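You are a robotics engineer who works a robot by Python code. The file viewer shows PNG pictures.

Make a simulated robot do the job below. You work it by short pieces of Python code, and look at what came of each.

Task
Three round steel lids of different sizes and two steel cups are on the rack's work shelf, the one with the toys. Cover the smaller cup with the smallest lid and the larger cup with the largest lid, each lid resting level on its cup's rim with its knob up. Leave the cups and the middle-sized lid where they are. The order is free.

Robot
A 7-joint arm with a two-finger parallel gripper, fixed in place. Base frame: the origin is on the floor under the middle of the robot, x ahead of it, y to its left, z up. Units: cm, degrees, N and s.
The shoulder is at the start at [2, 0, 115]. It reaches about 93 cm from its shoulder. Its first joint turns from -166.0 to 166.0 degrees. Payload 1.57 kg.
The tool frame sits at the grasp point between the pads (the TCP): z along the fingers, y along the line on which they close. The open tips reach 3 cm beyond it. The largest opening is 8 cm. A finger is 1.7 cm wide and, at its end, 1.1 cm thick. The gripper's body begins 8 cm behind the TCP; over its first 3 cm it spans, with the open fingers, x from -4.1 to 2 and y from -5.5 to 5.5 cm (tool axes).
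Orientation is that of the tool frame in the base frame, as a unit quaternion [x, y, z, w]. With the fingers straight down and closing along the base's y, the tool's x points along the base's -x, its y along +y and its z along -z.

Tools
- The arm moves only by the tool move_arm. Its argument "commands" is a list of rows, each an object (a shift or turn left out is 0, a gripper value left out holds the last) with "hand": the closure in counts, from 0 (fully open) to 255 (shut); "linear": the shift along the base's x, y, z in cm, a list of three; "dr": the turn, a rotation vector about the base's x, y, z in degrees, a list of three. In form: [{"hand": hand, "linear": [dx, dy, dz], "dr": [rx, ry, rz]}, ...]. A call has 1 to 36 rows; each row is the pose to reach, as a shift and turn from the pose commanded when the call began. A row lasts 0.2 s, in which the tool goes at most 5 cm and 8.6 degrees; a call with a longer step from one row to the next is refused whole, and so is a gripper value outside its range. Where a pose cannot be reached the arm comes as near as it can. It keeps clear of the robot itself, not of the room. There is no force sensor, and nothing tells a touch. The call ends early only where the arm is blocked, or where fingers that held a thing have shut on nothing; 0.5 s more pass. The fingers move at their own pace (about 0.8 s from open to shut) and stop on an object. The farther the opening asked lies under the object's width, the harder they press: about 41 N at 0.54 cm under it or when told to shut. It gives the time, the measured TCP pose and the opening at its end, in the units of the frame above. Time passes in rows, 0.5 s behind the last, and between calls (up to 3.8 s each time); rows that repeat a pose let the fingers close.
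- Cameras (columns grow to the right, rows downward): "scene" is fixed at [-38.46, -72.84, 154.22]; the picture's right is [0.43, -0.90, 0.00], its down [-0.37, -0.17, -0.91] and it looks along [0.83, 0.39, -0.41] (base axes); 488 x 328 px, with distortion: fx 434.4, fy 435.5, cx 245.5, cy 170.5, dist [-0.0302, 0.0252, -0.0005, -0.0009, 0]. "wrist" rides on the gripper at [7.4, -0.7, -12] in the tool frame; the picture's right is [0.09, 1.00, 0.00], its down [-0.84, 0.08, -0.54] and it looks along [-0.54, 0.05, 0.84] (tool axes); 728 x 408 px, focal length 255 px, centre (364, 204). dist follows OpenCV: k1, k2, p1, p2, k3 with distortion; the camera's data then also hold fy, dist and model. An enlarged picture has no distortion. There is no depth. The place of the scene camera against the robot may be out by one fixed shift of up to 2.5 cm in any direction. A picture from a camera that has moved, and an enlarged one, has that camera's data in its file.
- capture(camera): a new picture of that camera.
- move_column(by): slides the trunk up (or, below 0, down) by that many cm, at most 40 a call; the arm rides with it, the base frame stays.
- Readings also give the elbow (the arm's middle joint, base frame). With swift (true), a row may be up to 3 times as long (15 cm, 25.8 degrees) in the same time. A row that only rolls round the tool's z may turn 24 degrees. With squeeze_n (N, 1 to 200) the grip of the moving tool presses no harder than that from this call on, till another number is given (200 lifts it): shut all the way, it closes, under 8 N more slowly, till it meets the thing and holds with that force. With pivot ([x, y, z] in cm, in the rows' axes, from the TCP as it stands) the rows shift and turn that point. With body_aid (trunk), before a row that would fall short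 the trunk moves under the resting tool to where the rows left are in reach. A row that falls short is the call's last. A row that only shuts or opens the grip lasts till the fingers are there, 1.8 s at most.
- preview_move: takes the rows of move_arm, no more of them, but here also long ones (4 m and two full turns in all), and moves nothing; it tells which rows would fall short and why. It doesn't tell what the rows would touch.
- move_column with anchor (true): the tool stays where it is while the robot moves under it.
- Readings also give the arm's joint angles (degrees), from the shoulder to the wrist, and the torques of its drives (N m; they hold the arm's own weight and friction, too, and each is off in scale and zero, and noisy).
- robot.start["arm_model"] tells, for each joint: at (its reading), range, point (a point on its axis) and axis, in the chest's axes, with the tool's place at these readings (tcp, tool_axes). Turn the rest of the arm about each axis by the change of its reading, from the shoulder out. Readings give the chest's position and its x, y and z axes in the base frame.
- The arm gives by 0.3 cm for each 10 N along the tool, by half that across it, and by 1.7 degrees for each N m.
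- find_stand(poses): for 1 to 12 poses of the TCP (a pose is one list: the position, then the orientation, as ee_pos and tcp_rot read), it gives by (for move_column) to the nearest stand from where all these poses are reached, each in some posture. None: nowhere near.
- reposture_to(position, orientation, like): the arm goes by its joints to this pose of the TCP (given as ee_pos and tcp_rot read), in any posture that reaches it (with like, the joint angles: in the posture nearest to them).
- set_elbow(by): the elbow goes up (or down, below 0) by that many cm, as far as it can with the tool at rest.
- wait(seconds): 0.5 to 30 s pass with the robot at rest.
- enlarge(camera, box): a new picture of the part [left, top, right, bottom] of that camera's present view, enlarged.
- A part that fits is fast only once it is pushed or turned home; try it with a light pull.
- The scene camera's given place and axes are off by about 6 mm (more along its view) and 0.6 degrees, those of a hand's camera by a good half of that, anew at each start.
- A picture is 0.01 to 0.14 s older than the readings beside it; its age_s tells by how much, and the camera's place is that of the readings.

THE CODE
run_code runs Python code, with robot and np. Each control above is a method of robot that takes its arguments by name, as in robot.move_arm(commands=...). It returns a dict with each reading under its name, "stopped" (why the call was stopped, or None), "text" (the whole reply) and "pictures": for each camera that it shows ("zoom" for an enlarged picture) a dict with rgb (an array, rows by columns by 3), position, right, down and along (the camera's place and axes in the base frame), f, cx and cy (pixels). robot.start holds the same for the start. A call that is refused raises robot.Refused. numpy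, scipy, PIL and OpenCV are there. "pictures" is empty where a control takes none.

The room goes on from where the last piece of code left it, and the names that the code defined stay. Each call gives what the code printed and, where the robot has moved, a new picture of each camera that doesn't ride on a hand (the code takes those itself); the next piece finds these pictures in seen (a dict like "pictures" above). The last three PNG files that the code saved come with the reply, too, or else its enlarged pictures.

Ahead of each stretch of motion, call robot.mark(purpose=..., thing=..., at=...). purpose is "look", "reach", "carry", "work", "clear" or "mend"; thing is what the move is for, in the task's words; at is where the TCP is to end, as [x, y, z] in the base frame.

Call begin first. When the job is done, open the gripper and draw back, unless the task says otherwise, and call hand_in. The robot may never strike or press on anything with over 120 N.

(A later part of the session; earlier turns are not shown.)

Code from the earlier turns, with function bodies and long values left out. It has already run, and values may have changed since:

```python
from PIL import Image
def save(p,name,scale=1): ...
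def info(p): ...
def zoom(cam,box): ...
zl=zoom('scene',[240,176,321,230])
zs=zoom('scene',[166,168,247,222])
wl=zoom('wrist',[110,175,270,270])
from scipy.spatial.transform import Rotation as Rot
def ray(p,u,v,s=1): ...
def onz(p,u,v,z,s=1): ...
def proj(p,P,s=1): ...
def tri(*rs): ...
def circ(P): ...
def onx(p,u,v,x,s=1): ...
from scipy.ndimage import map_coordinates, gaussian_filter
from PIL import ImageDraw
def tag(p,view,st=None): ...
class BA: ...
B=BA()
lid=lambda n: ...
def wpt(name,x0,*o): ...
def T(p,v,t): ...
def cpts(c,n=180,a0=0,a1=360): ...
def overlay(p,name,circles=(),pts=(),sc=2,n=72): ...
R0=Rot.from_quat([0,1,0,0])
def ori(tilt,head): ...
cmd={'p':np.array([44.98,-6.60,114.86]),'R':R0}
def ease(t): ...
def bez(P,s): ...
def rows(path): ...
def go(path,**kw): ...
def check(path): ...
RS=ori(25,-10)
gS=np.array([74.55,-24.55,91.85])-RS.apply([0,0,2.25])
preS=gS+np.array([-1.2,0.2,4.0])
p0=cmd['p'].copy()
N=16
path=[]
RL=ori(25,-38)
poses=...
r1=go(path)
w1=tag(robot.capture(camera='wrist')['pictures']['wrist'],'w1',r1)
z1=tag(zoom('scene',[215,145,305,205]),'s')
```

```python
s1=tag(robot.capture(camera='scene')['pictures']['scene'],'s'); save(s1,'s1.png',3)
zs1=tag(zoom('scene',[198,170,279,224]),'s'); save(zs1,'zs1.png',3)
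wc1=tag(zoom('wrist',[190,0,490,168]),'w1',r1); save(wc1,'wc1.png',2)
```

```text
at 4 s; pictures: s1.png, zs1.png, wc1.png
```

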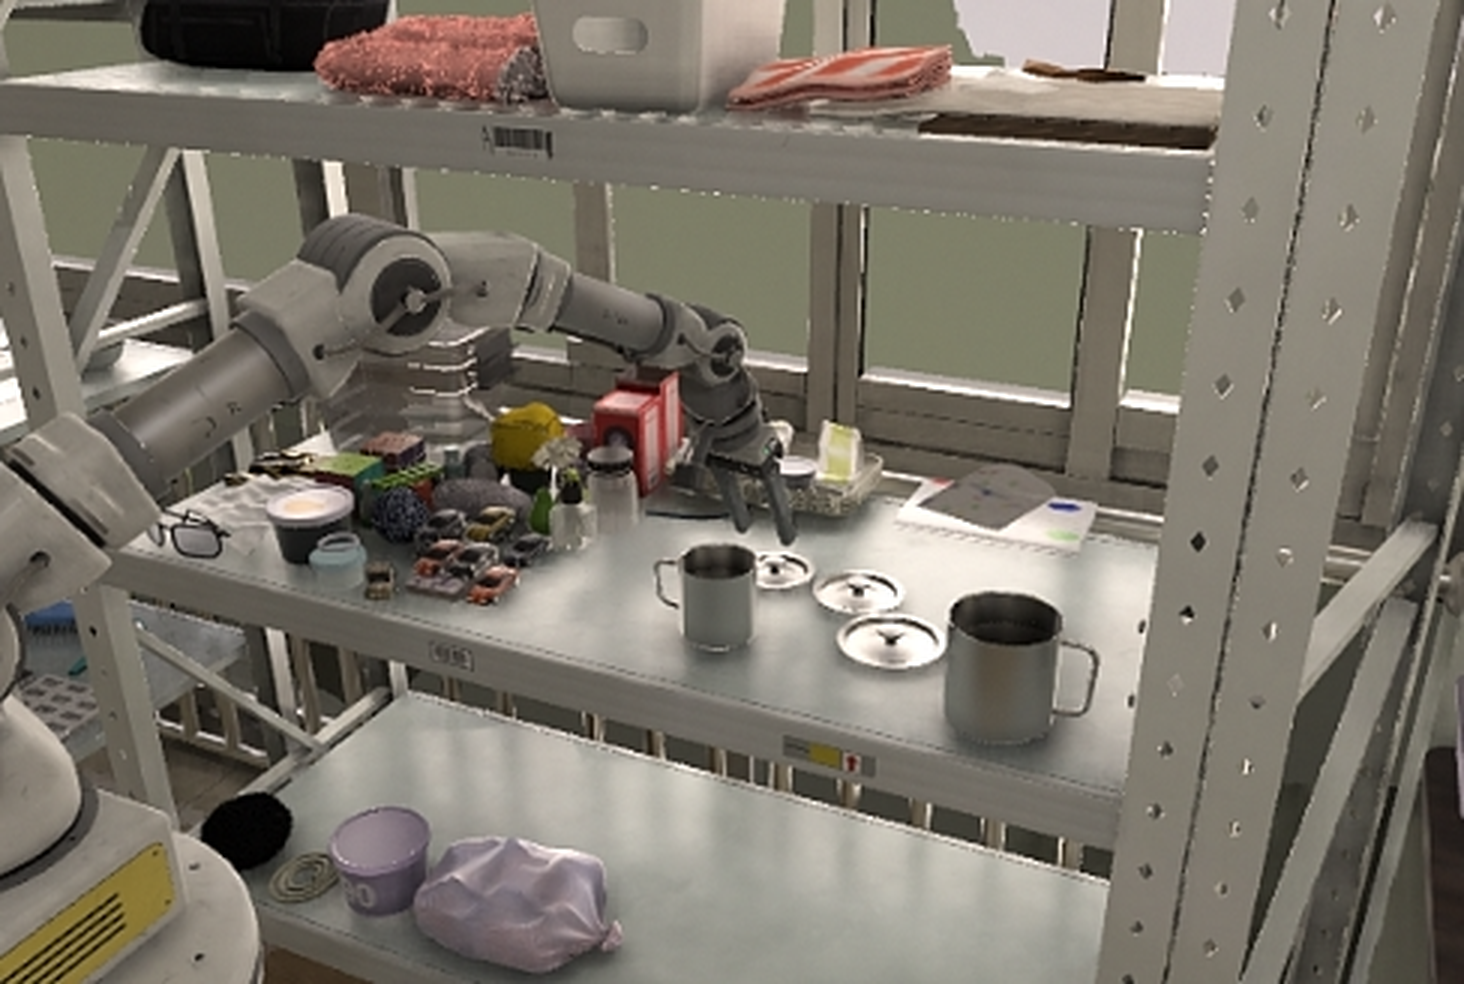

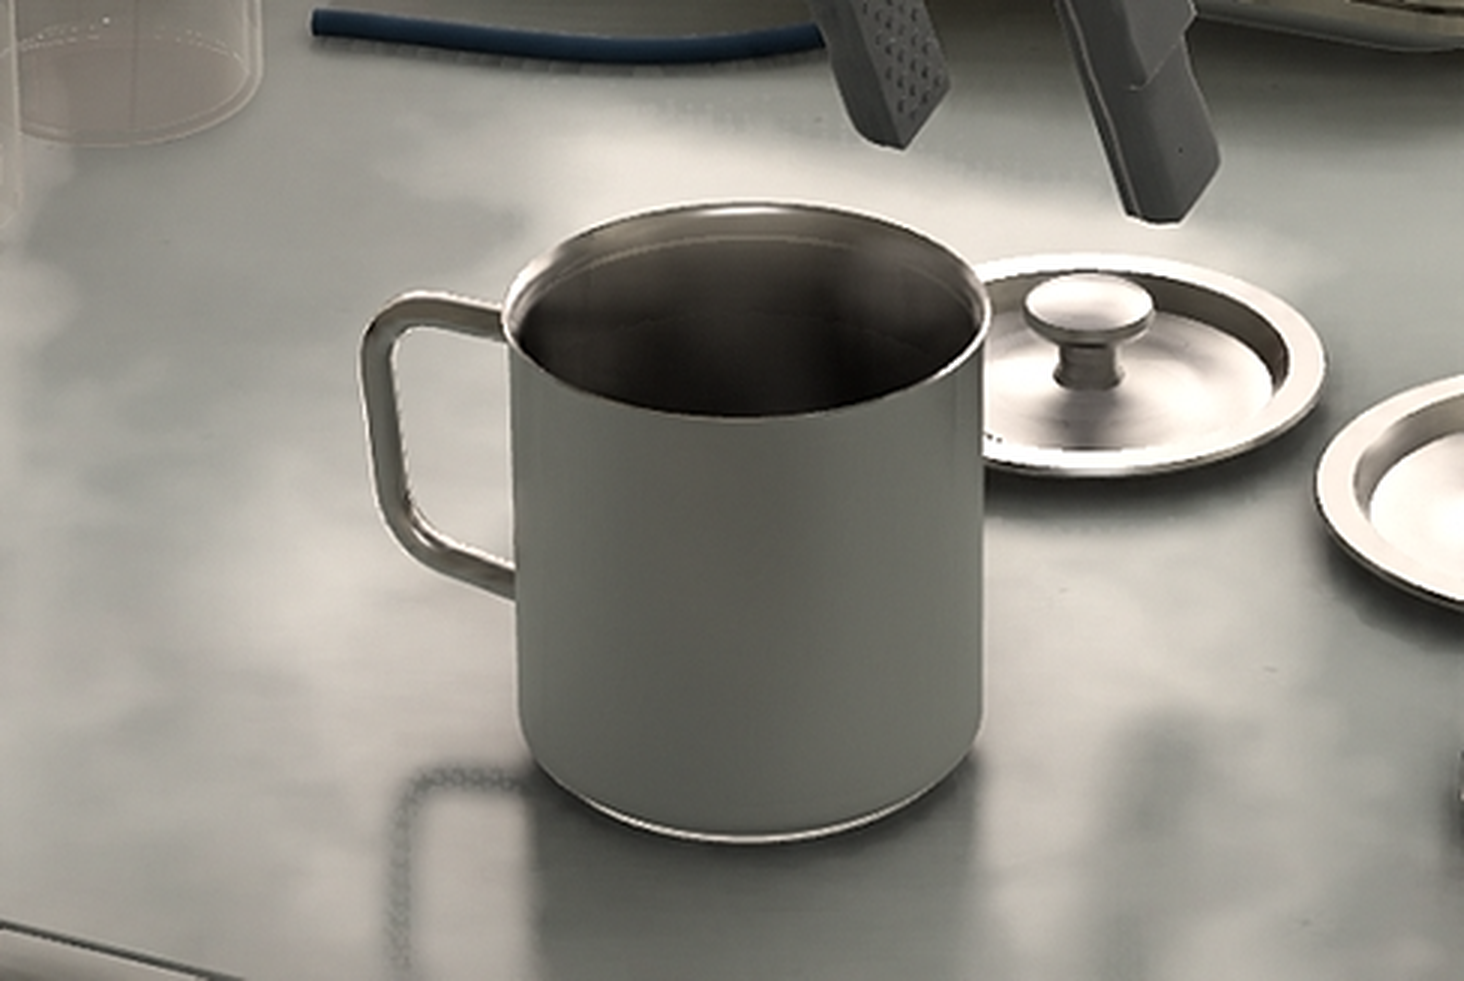

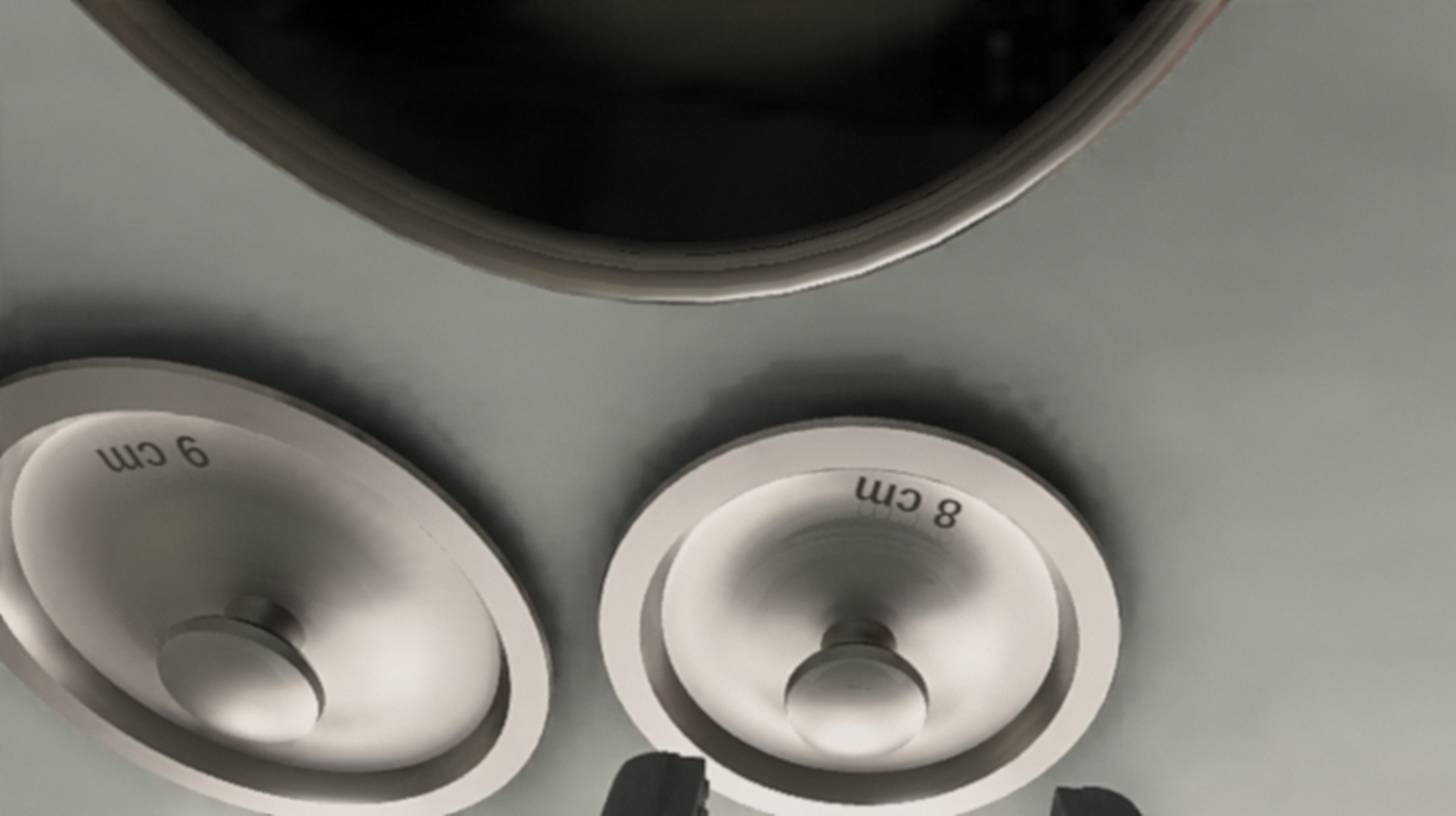

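```python
wS1=tag(zoom('wrist',[285,80,455,176]),'w1',r1)
def edges(p,c,arcs,w=4,sign=0,step=6,sm=0.8,minmag=3):
    q=B.cam(p); g=gaussian_filter(p['rgb'].astype(float).mean(2),sm); out=[]
    for a0,a1 in arcs:
        for a in np.radians(np.arange(a0,a1+.01,step)):
            P=lambda a,dr=0:[c[0]+(c[3]+dr)*np.cos(a),c[1]+(c[3]+dr)*np.sin(a),c[2]]
            u=proj(q,P(a))[0]; t=proj(q,P(a+.01))[0]-u; n=np.array([t[1],-t[0]]); n/=np.linalg.norm(n)
            if n@(proj(q,P(a,.05))[0]-u)<0: n=-n
            ss=np.arange(-w,w+.01,.1); X=u+ss[:,None]*n
            if X.min()<1 or X[:,0].max()>g.shape[1]-2 or X[:,1].max()>g.shape[0]-2: continue
            d=np.gradient(map_coordinates(g,[X[:,1],X[:,0]],order=3),.1); d=np.abs(d) if sign==0 else d*sign
            i=d.argmax()
            if 0<i<len(ss)-1 and d[i]>minmag: out.append(X[i])
    return np.array(out)
B.var('c2',[61,-24]); c2=lambda v:(v['c2'][0],v['c2'][1],v['c'][2],v['c'][3])
B.circle('c2s',zs1,[(502,310),(747,200),(992,310),(747,421)],3,c2,1)
B.circle('c2w',wc1,[(74,0),(230,136),(400,237),(690,305),(930,249),(1100,137),(1229,0)],2,c2,1)
B.circle('Sw1',wc1,[(600,620),(860,423),(1120,630),(1055,765),(655,735)],2,lid('S'),1)
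B.circle('Mw1',wc1,[(120,364),(550,690),(440,812),(250,810),(0,622)],2,lid('M'),1.5)
B.circle('Lw',wl,[(168,215),(340,79),(734,372),(570,505)],2,lid('L'),1)
B.circle('Mw',wl,[(646,565),(800,458),(860,760)],2,lid('M'),1)
for sg,uw in [(-1,(705,759)),(1,(1057,788))]:
    B.point('tipw1_%d'%sg,wc1,np.array(uw),2,lambda v,sg=sg:T(wc1,v,[v['tip'][0],sg*(2.2+v['tip'][1]),v['tip'][2]]),3)
B.point('tips1a',zs1,np.array([903,150]),3,lambda v:T(wc1,v,[v['tip'][0],2.2+v['tip'][1],v['tip'][2]]),3)
B.point('tips1b',zs1,np.array([951,86]),3,lambda v:T(wc1,v,[-v['tip'][0],2.2+v['tip'][1],v['tip'][2]]),3)
for i,(sg,j,us) in enumerate([(-1,3,(608,207)),(-1,2,(535,189)),(1,2,(365,145))]):
    B.point('scs1_%d'%i,z1,np.array(us),3,lambda v,sg=sg,j=j:T(wc1,v,[v['screw'][0],sg*v['screw'][j],v['screw'][1]]),2)
wpt('9',[70,-33,90.3],(wl,(869,505),2),(wc1,(192,452),2))
wpt('hose',[80,-7,90.3],(zs,(892,58),3),(w1,(1149,371),2))
B.solve()
overlay(wS1,'o1.png',[lid('S')(B.v)])
overlay(wc1,'o2.png',[lid('S')(B.v),lid('M')(B.v),c2(B.v)])
```

```text
scene [ 0.27 -0.26 -1.04  0.06  0.44 -0.35  0.  ] +- [0.28 0.38 0.23 0.09 0.09 0.16 0.2 ]
wrist [-0.14 -0.51 -0.03 -0.11 -0.29  0.09  0.03] +- [0.05 0.02 0.09 0.08 0.11 0.11 0.18]
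pose_w0 [ 0.01 -0.   -0.    0.01 -0.02  0.02] +- [0.04 0.04 0.04 0.07 0.07 0.07]
zl [90.58] +- [0.1]
L [ 65.95 -40.72   5.18] +- [0.09 0.07 0.02]
M [ 73.95 -34.5    4.66] +- [0.09 0.06 0.02]
S [ 74.93 -24.8    4.16] +- [0.09 0.05 0.02]
c [ 59.09 -15.03  97.72   3.85] +- [0.06 0.04 0.09 0.02]
C [ 58.17 -53.08  99.76   4.87] +- [0.1  0.1  0.1  0.02]
tip [0.78 0.07 2.99] +- [0.03 0.02 0.08]
screw [ 1.9  -8.89  1.86  3.38] +- [0.04 0.08 0.02 0.02]
pose_w1 [-0.01  0.    0.   -0.01  0.01 -0.01] +- [0.04 0.04 0.04 0.07 0.07 0.08]
c2 [ 61.41 -24.69] +- [0.06 0.04]
{'Ls': 0.57, 'Lw': 0.31, 'Ms': 0.91, 'Ss': 0.85, 'cs': 0.39, 'cw': 0.52, 'Cs': 0.54, 'Cw': 0.47, 'Mw': 0.55, 'pta_s': 0.08, 'pta_w0': 0.08, 'ptb_s': 0.11, 'ptb_w0': 0.1, 'flat': 0.03, 'tipw-1': 0.98, 'tips-1': 0.58, 'tipw1': 1.14, 'tips1': 0.27, 'tips_far': 0.64, 'scw0': 0.08, 'scs0': 0.36, 'scw1': 0.22, 'scs1': 0.11, 'scw2': 0.17, 'scs2': 0.16, 'scw3': 0.06, 'scs3': 0.22, 'c2s': 0.44, 'c2w': 0.22, 'Sw1': 1.34, 'Mw1': 3.18, 'tipw1_-1': 1.5, 'tipw1_1': 1.64, 'tips1a': 0.26, 'tips1b': 0.29, 'scs1_0': 0.42, 'scs1_1': 0.13, 'scs1_2': 0.23, 'pt9_w0': 0.67, 'pt9_w1': 0.49, 'pthose_s': 0.06, 'pthose_w1': 0.09}
at 4 s; pictures: o1.png, o2.png
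```

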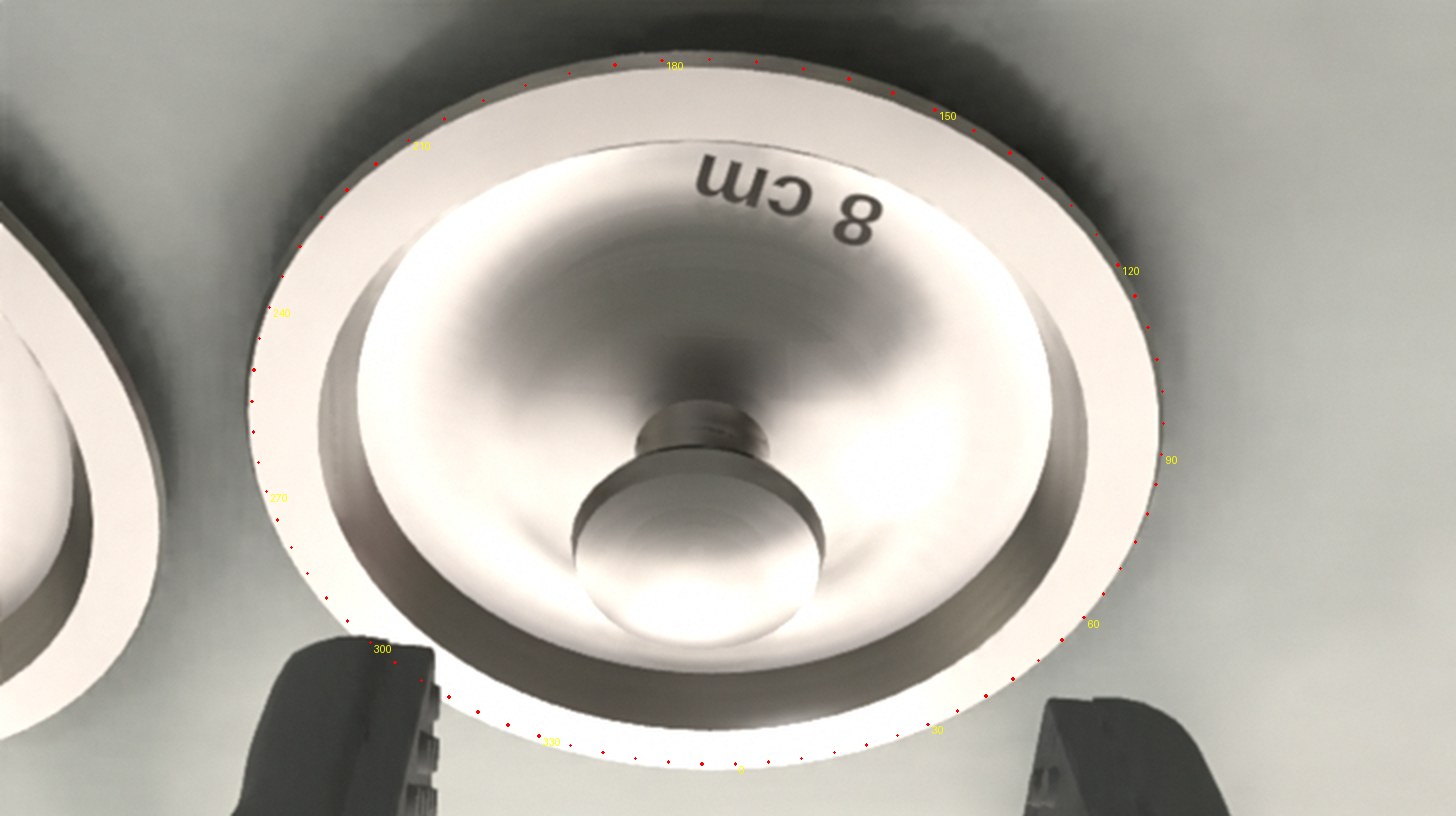

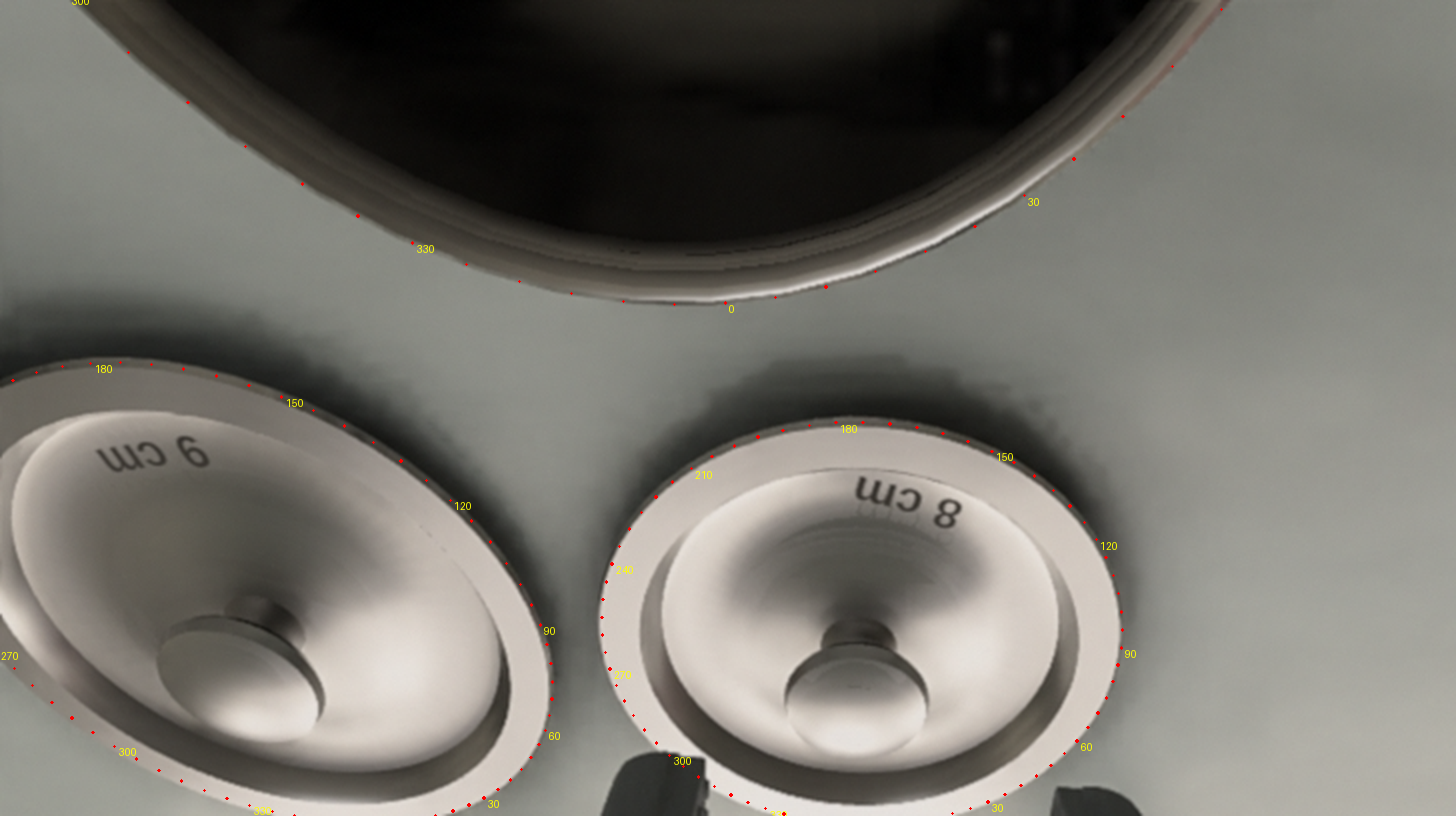

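```python
S=lid('S')(B.v); M=lid('M')(B.v); L=lid('L')(B.v)
eS=edges(wS1,S,[(-40,285)],w=7,sign=-1,step=10); B.circle('Sw1',wS1,eS,1,lid('S'),1.0)
eM=edges(wc1,M,[(20,170),(265,320)],w=5,sign=-1,step=10); B.circle('Mw1',wc1,eM,1,lid('M'),1.0)
# inner flange edge (far side), in scene and wrist
B.var('fw',[.65])
inn=lambda n:(lambda v:(v[n][0],v[n][1],v['zl'][0],v[n][2]-v['fw'][0]))
eSi=edges(wS1,inn('S')(B.v),[(-110,90)],w=7,sign=1,step=10); B.circle('Siw1',wS1,eSi,1,inn('S'),1.0)
es=[]
for n in 'SML':
    e=edges(zl,inn(n)(B.v),[(-70,10),(40,110)],w=2.5,sign=1,step=12); es.append(e); B.circle(n+'is',zl,e,1,inn(n),.7)
    e=edges(zl,lid(n)(B.v),[(-20,100)],w=2,sign=-1,step=12); es.append(e); B.circle(n+'os',zl,e,1,lid(n),.7)
B.var('kS',[91.7,1.08,91.45,1.13,90.3,.6,90.0,3.25])
ring=lambda n,k,i:(lambda v:(v[n][0],v[n][1],v[k][2*i],v[k][2*i+1]))
B.circle('kS0',wS1,[(576,560),(700,472),(820,565),(700,647)],2,ring('S','kS',0),1.5)
B.circle('kS1',wS1,[(571,540),(700,447),(826,545)],2,ring('S','kS',1),1.5)
B.circle('kS1s',zl,[(264,205),(329,236),(394,206)],3,ring('S','kS',1),1)
B.circle('kS2',wS1,[(636,445),(702,399),(768,448)],2,ring('S','kS',2),1.5)
B.circle('kS2s',zl,[(293,268),(328,284),(364,268)],3,ring('S','kS',2),1)
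B.circle('kS3',wS1,[(357,390),(705,673),(1052,405)],2,ring('S','kS',3),1.5)
B.prior['tip']=(np.array([.75,0.05,3.0]),np.array([.1,.1,.08]))
B.solve()
overlay(wS1,'o1.png',[lid('S')(B.v),inn('S')(B.v)]+[ring('S','kS',i)(B.v) for i in range(4)],[eS,eSi])
overlay(zl,'o2.png',[ring('S','kS',i)(B.v) for i in range(4)],es,sc=3,n=25)
print('table',B.v['pta'],B.v['ptb'])
zcam=tag(zoom('scene',[200,130,281,184]),'s')
q=B.cam(w1); cc=q['position']; print('cam',cc)
im=Image.fromarray(zcam['rgb']).resize((488*3,327*3),Image.LANCZOS); d=ImageDraw.Draw(im)
import itertools
V=list(itertools.product((-1.5,1.5),(-1.5,1.5),(-2.5,0)))
for a,b in itertools.combinations(V,2):
    if sum(x!=y for x,y in zip(a,b))==1:
        U=proj(B.cam(zcam),[cc+t[0]*q['right']+t[1]*q['down']+t[2]*q['along'] for t in (a,b)],3); d.line([tuple(U[0]),tuple(U[1])],fill=(255,0,0))
im.save('o3.png')
```

```text
scene [ 0.17 -0.12 -1.06  0.04  0.41 -0.42 -0.01] +- [0.27 0.35 0.2  0.06 0.07 0.14 0.2 ]
wrist [-0.12 -0.51 -0.05 -0.12 -0.24  0.11 -0.05] +- [0.05 0.02 0.09 0.07 0.09 0.11 0.17]
pose_w0 [ 0.   -0.    0.   -0.03 -0.06 -0.01] +- [0.04 0.04 0.04 0.07 0.07 0.07]
zl [90.66] +- [0.09]
L [ 65.85 -40.76   5.17] +- [0.08 0.07 0.01]
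M [ 73.83 -34.54   4.67] +- [0.08 0.05 0.01]
S [ 74.87 -24.82   4.14] +- [0.07 0.04 0.01]
c [ 59.04 -15.05  97.74   3.85] +- [0.06 0.04 0.09 0.02]
C [ 58.06 -53.09  99.82   4.87] +- [0.09 0.1  0.09 0.02]
tip [0.8  0.09 3.  ] +- [0.03 0.02 0.08]
screw [ 1.92 -8.9   1.86  3.39] +- [0.04 0.08 0.02 0.02]
pose_w1 [-0.    0.   -0.    0.03  0.05  0.03] +- [0.04 0.04 0.04 0.07 0.07 0.07]
c2 [ 61.37 -24.69] +- [0.06 0.04]
fw [0.63] +- [0.01]
kS [91.74  1.09 91.5   1.15 90.29  0.62 90.1   3.23] +- [0.1  0.02 0.1  0.02 0.1  0.02 0.11 0.02]
{'Ls': 0.54, 'Lw': 0.72, 'Ms': 0.65, 'Ss': 1.13, 'cs': 0.41, 'cw': 0.45, 'Cs': 0.57, 'Cw': 0.5, 'Mw': 0.37, 'pta_s': 0.04, 'pta_w0': 0.02, 'ptb_s': 0.16, 'ptb_w0': 0.14, 'flat': 0.02, 'tipw-1': 1.06, 'tips-1': 0.7, 'tipw1': 1.27, 'tips1': 0.15, 'tips_far': 0.62, 'scw0': 0.16, 'scs0': 0.4, 'scw1': 0.22, 'scs1': 0.13, 'scw2': 0.21, 'scs2': 0.1, 'scw3': 0.1, 'scs3': 0.28, 'c2s': 0.54, 'c2w': 0.23, 'Sw1': 0.19, 'Mw1': 1.06, 'tipw1_-1': 1.42, 'tipw1_1': 1.4, 'tips1a': 0.39, 'tips1b': 0.53, 'scs1_0': 0.44, 'scs1_1': 0.16, 'scs1_2': 0.31, 'pt9_w0': 0.34, 'pt9_w1': 0.26, 'pthose_s': 0.1, 'pthose_w1': 0.16, 'Siw1': 0.3, 'Sis': 0.18, 'Sos': 0.23, 'Mis': 0.3, 'Mos': 0.18, 'Lis': 0.26, 'Los': 0.34, 'kS0': 0.34, 'kS1': 0.21, 'kS1s': 0.16, 'kS2': 0.06, 'kS2s': 0.13, 'kS3': 0.11}
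table [ 66.9033985  -31.52337976  89.99664499] [ 59.67540011 -35.01277494  89.99619029]
cam [ 60.91105155 -23.20683432 105.82859587]
at 4 s; pictures: o1.png, o2.png, o3.png
```

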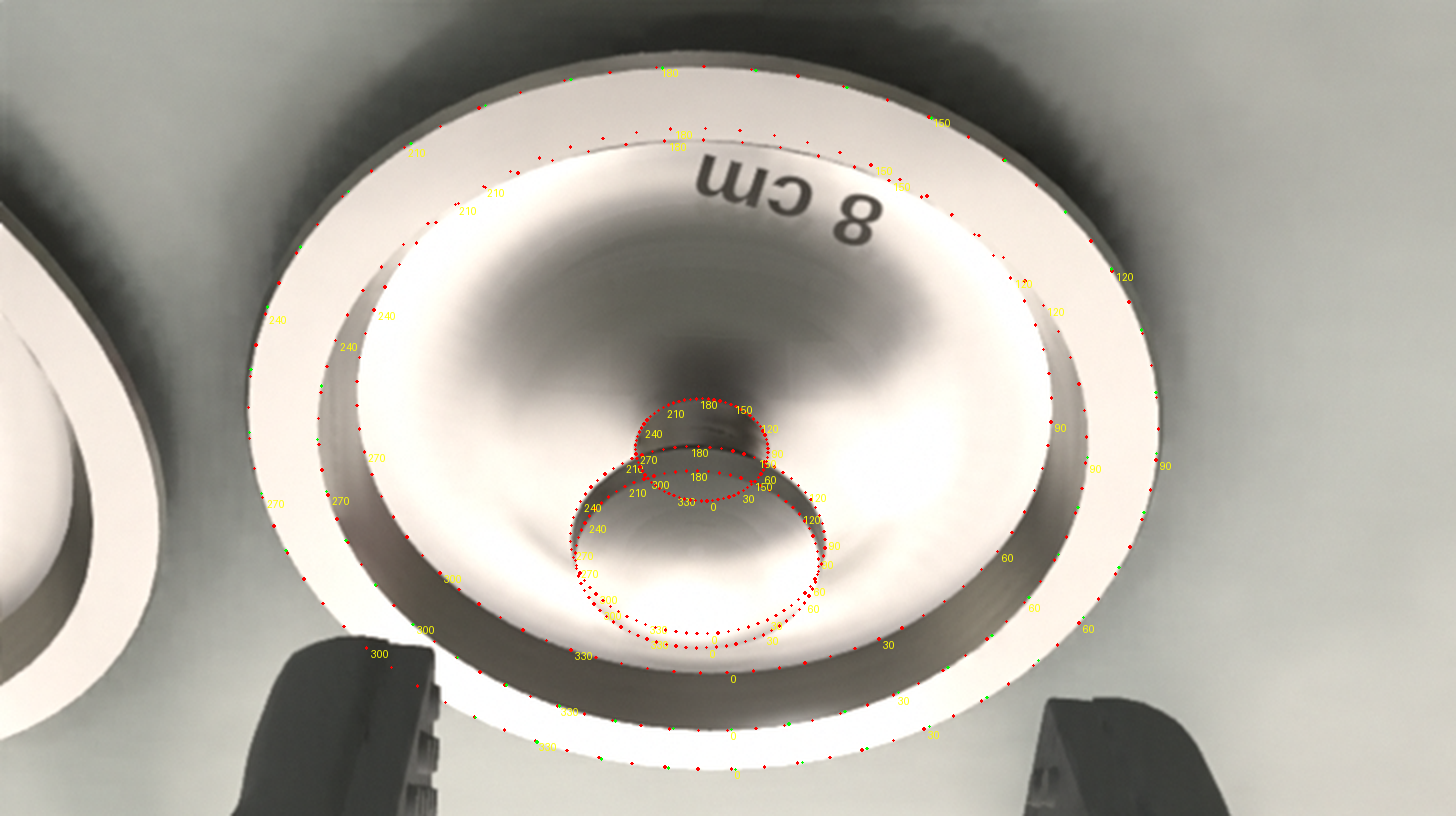

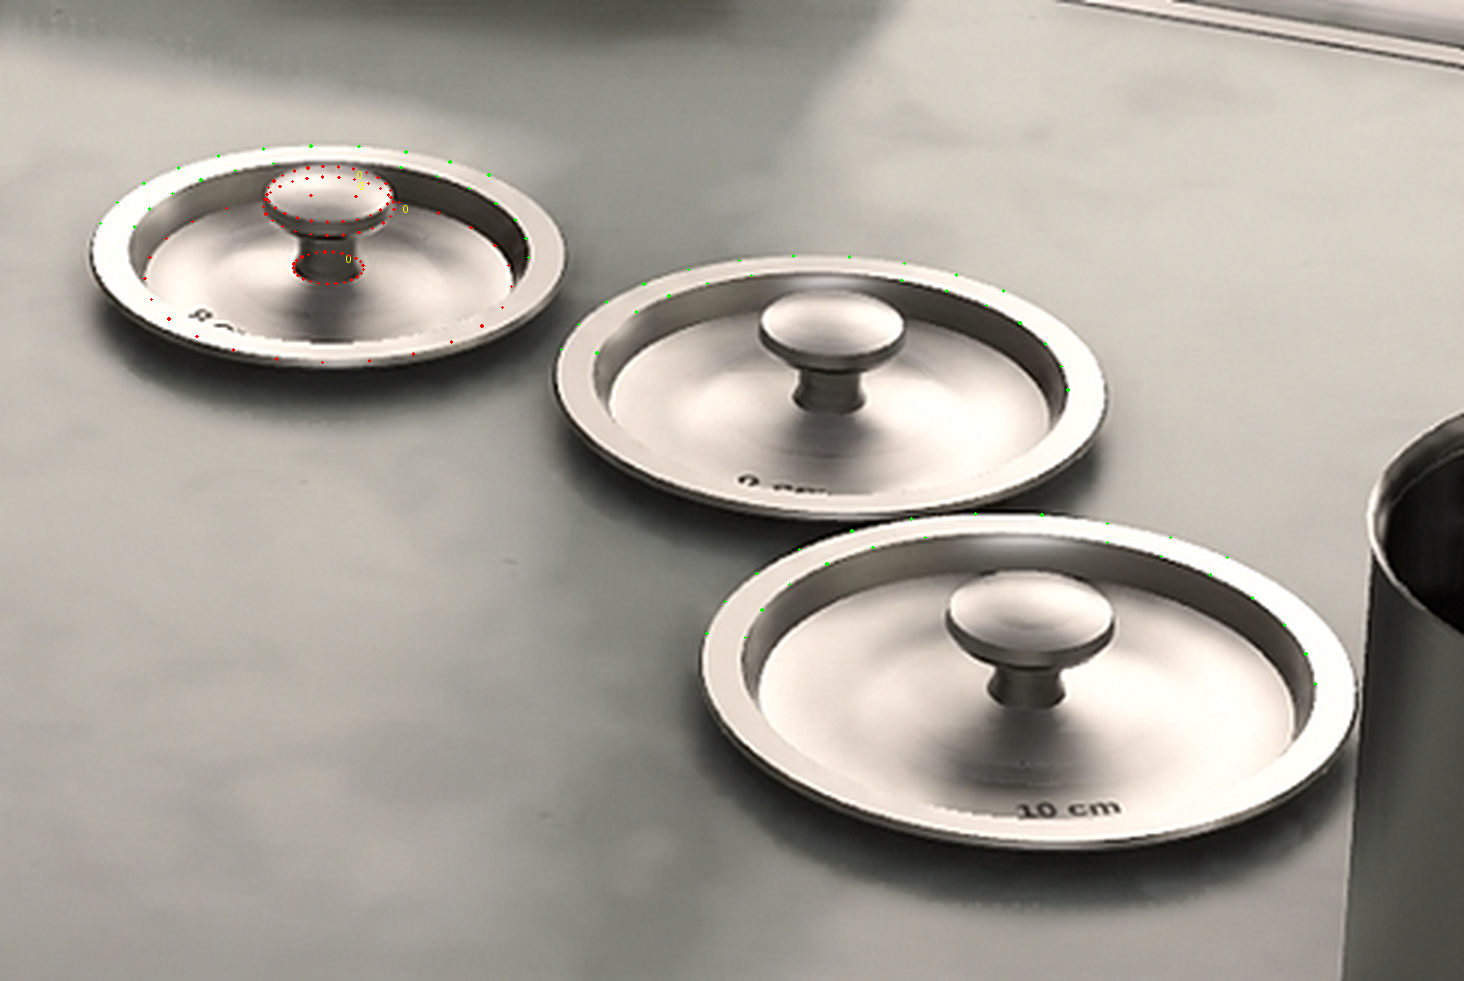

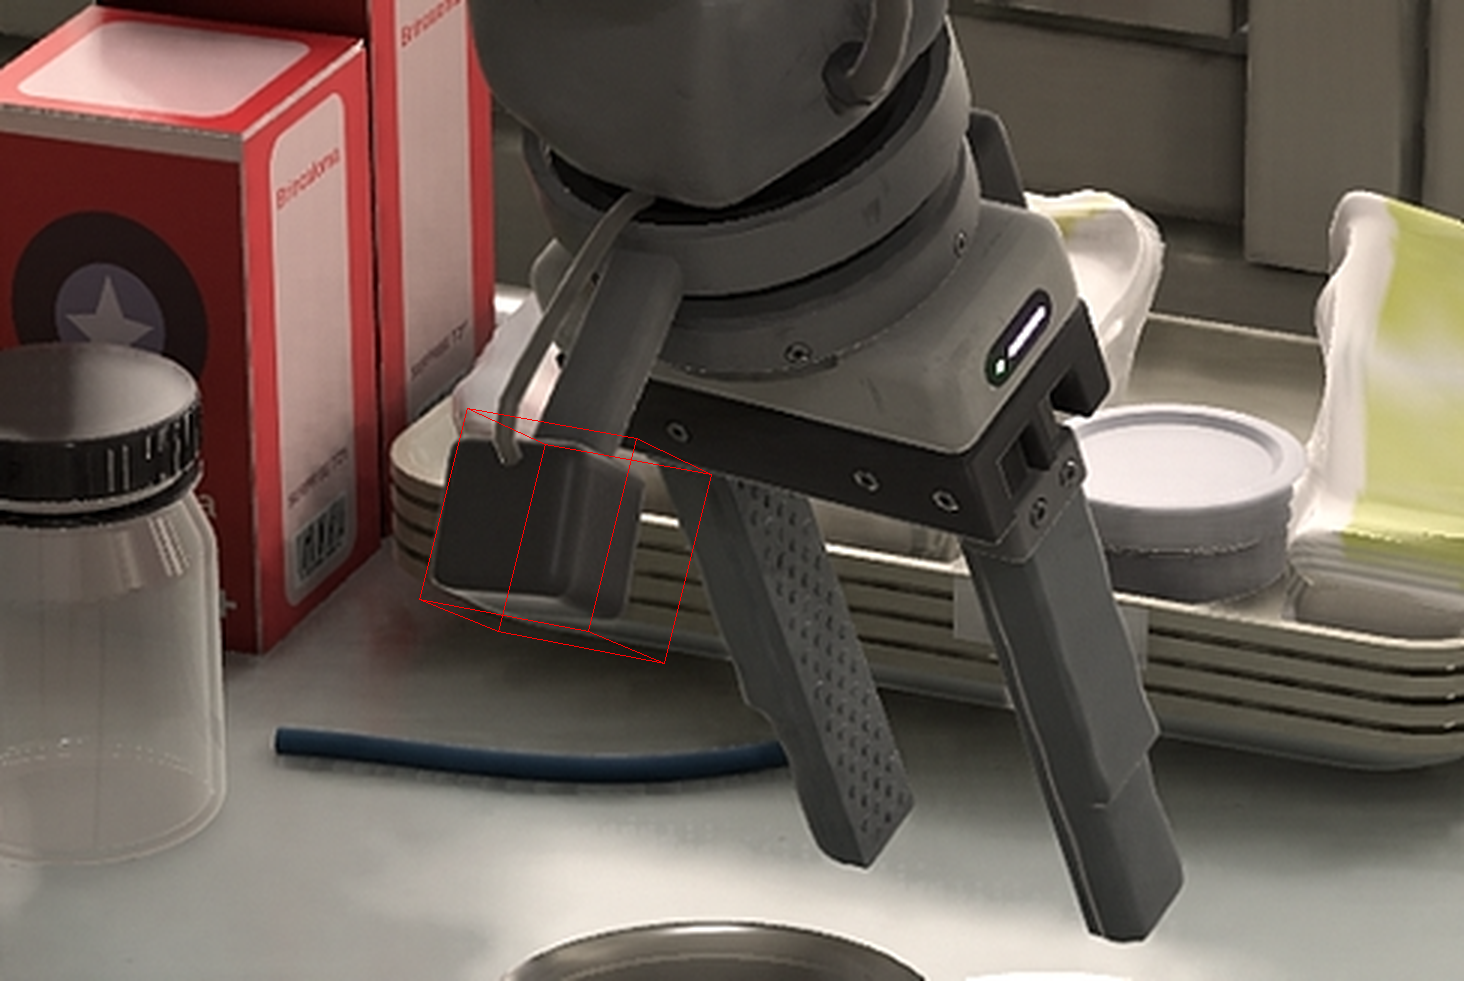

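```python
gS=np.array([B.v['S'][0],B.v['S'][1],91.58])-RS.apply([0,0,2.2])+np.array([.05,-.02,0])
p0=cmd['p'].copy(); N=6
path=[(bez([p0,gS+[-.3,0.05,1.8],gS],ease(i/N)),RS,None) for i in range(1,N+1)]+[(gS,RS,255)]
robot.mark(purpose='reach',thing='smallest lid',at=[float(x) for x in gS])
r2=go(path,squeeze_n=20)
B.var('pose_w2',[0]*6,[.04]*3+[.08]*3)
w2=tag(robot.capture(camera='wrist')['pictures']['wrist'],'w2',r2)
wS2=tag(zoom('wrist',[275,120,465,227]),'w2',r2)
zs2=tag(zoom('scene',[208,170,289,224]),'s')
overlay(w2,'o1.png',[lid('S')(B.v),c2(B.v)]); overlay(wS2,'o2.png',[lid('S')(B.v),ring('S','kS',1)(B.v)]); overlay(zs2,'o3.png',[lid('S')(B.v),c2(B.v)],sc=3,n=25)
```

```text
time: 6.5
ee_pos: [74.06, -24.71, 93.49]
tcp_rot: [0.084, 0.973, -0.019, 0.215]
opening: 2.19
joint angles: [20.9, 67.9, 1.9, 47.5, 4.3, 40.2, -13.3]
joint torques: [-0.16, -21.15, 1.15, -6.64, 0.06, -0.34, -0.03]
elbow: [34.53, -12.34, 125.38]
joints allow a turn about the tool's z of: [200.0, -180.0]
trunk travel left (down, up): [-33.0, 15.0]
chest position: [-0.03, -0.06, 115.08]
chest axes: [[1.0, 0.0, 0.0], [0.0, 1.0, 0.0], [0.0, 0.0, 1.0]]
stopped None
cmd [ 74.   -24.68  93.57] err [ 0.06 -0.03 -0.08] [-0.04  0.08  0.12]
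at 7 s; pictures: scene, o1.png, o2.png, o3.png
```

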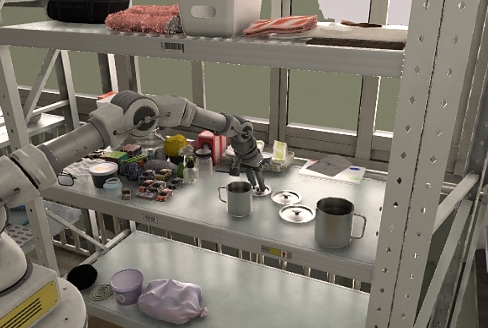

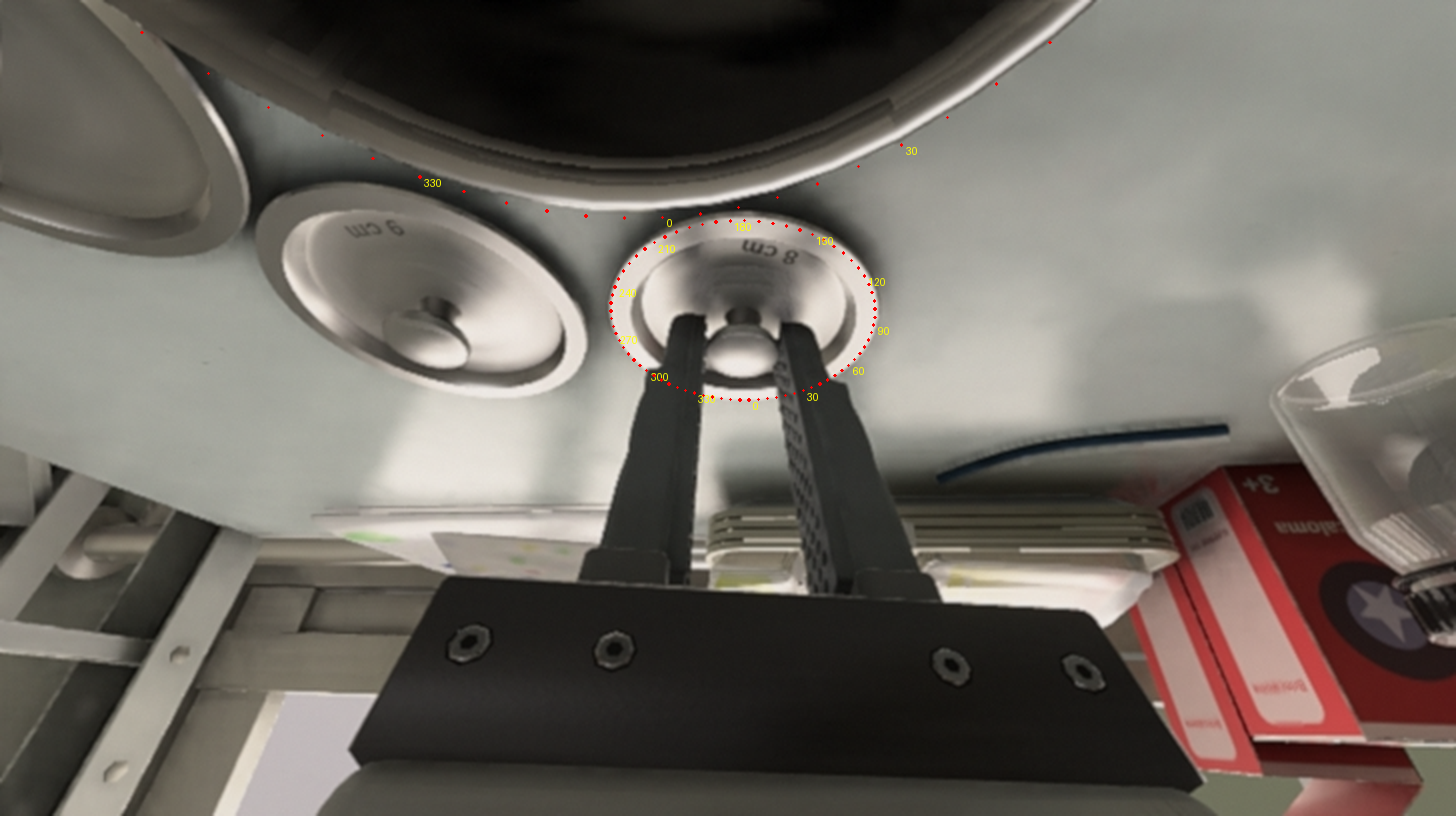

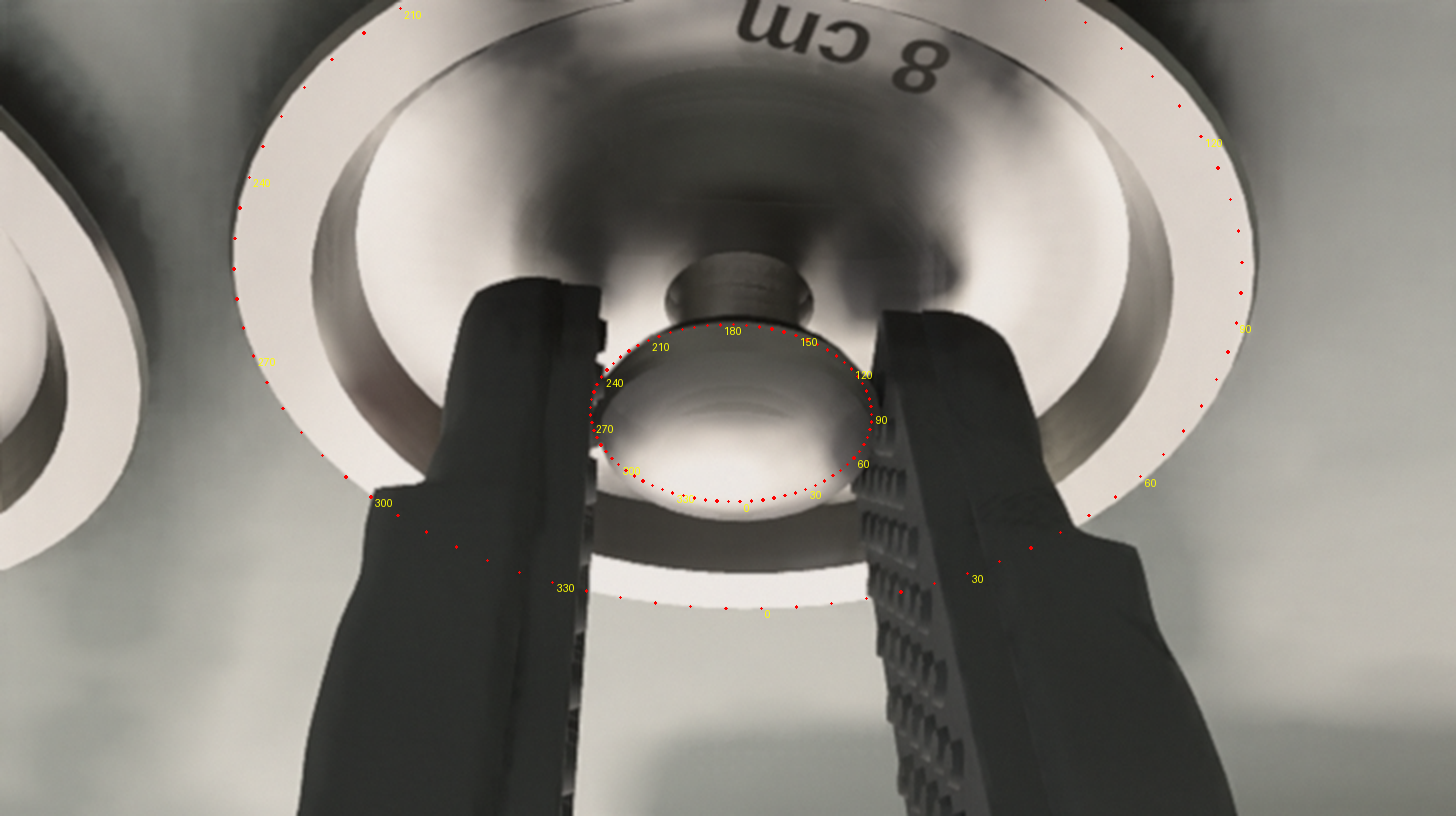

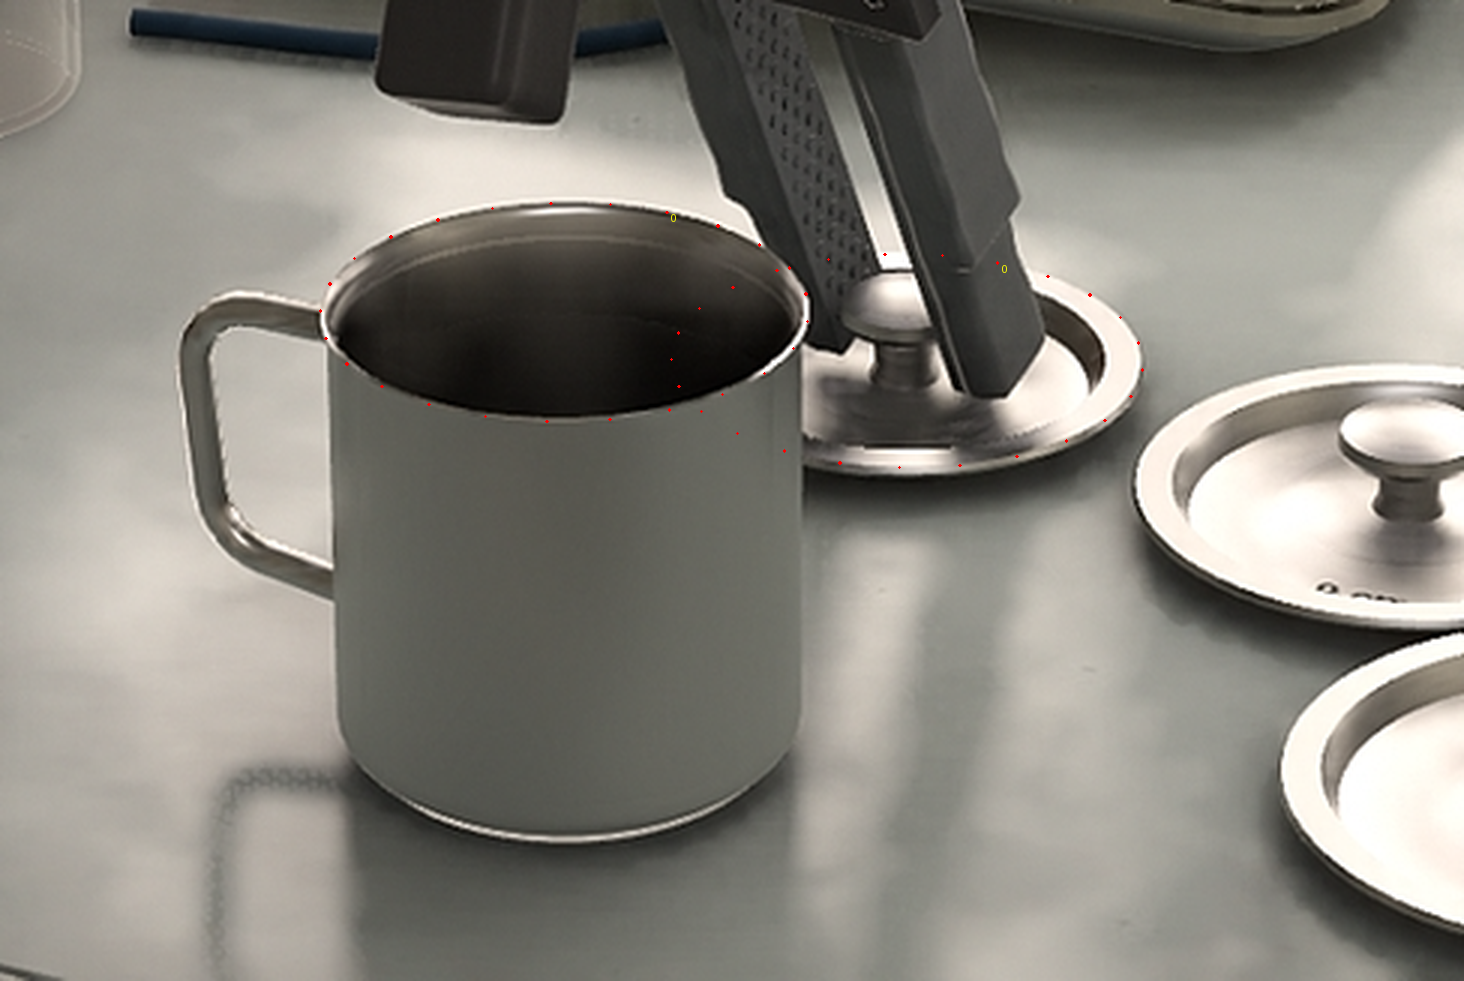

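```python
wS2=tag(zoom('wrist',[275,100,465,207]),'w2',r2)
wM2=tag(zoom('wrist',[110,85,320,203]),'w2',r2)
for k in ('w0','w1','w2'): B.prior['pose_'+k]=(np.zeros(6),np.array([.06]*3+[.1]*3))
B.circle('c2w2',w2,edges(w2,c2(B.v),[(-30,45)],w=7,sign=-1,step=6),1,c2,1.0)
B.solve(False)
B.circle('Mw2',wM2,edges(wM2,lid('M')(B.v),[(-40,170)],w=8,sign=-1,step=12),1,lid('M'),1.0)
B.solve(False)
for k in ('pose_w2','zl','S','c','c2','C'): print(k,B.v[k].round(2))
off=B.tool(w2)[0]-np.array(lid('S')(B.v)[:3]); print('tcp-lid',off)
c=c2(B.v); plS=np.array([c[0],c[1],c[2]+0.15])+off
hov=plS+[0,0,1.6]
p0=cmd['p'].copy(); N=12
path=[(bez([p0,p0+[0,0,9],p0+[-2,0,13],hov+[1.5,0,2.5],hov],ease(i/N)),RS,None) for i in range(1,N+1)]
ok=True
for p,_,_ in path:
    l=p-off; gap=np.hypot(l[0]-c[0],l[1]-c[1])-8.0; h=l[2]-.66-c[2]; print(l.round(1),round(gap,1),round(h,1)); ok&=(gap>2 or h>1.0)
assert ok
robot.mark(purpose='carry',thing='smallest lid onto the smaller cup',at=[float(x) for x in plS])
r3=go(path)
B.var('pose_w3',[0]*6,[.06]*3+[.1]*3)
w3=tag(robot.capture(camera='wrist')['pictures']['wrist'],'w3',r3)
wS3=tag(zoom('wrist',[250,70,495,207]),'w3',r3)
zs3=tag(zoom('scene',[198,165,279,219]),'s')
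lS3=tuple(np.array(r3['ee_pos'])-off)+(B.v['S'][2],)
overlay(w3,'o1.png',[lS3,c2(B.v),lid('L')(B.v),lid('M')(B.v),B.v['C']]); overlay(wS3,'o2.png',[lS3,c2(B.v)]); overlay(zs3,'o3.png',[lS3,c2(B.v)],sc=3,n=25)
```

```text
pose_w2 [ 0.07 -0.01 -0.03 -0.09  0.06  0.  ]
zl [90.73]
S [ 74.77 -24.81   4.12]
c [ 59.   -15.06  97.77   3.84]
c2 [ 61.34 -24.67]
C [ 58.03 -53.04  99.87   4.86]
tcp-lid [-0.64684896  0.08556416  2.72465553]
[ 74.6 -24.8  91.5] 5.3 -6.9
[ 74.6 -24.8  93.4] 5.2 -5.1
[ 74.3 -24.8  95.7] 4.9 -2.7
[ 73.5 -24.8  98.1] 4.2 -0.3
[ 72.2 -24.8 100.1] 2.8 1.7
[ 70.1 -24.7 101.3] 0.8 2.9
[ 67.7 -24.7 101.7] -1.7 3.3
[ 65.2 -24.7 101.5] -4.1 3.1
[ 63.3 -24.7 100.9] -6.1 2.5
[ 62.  -24.7 100.2] -7.3 1.8
[ 61.5 -24.7  99.7] -7.9 1.3
[ 61.3 -24.7  99.5] -8.0 1.1
time: 9.2
ee_pos: [60.57, -24.66, 102.28]
tcp_rot: [0.084, 0.973, -0.019, 0.215]
opening: 2.19
joint angles: [28.6, 39.3, 5.3, 88.6, 6.5, 28.3, -20.4]
joint torques: [0.01, -16.64, 1.34, -6.07, 0.1, -0.5, -0.03]
elbow: [24.62, -11.69, 140.75]
joints allow a turn about the tool's z of: [230.0, -200.0]
trunk travel left (down, up): [-33.0, 15.0]
chest position: [-0.03, -0.06, 115.08]
chest axes: [[1.0, 0.0, 0.0], [0.0, 1.0, 0.0], [0.0, 0.0, 1.0]]
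stopped None
cmd [ 60.69 -24.59 102.25] err [-0.12 -0.07  0.03] [-0.04  0.08  0.12]
at 9 s; pictures: scene, o1.png, o2.png, o3.png
```

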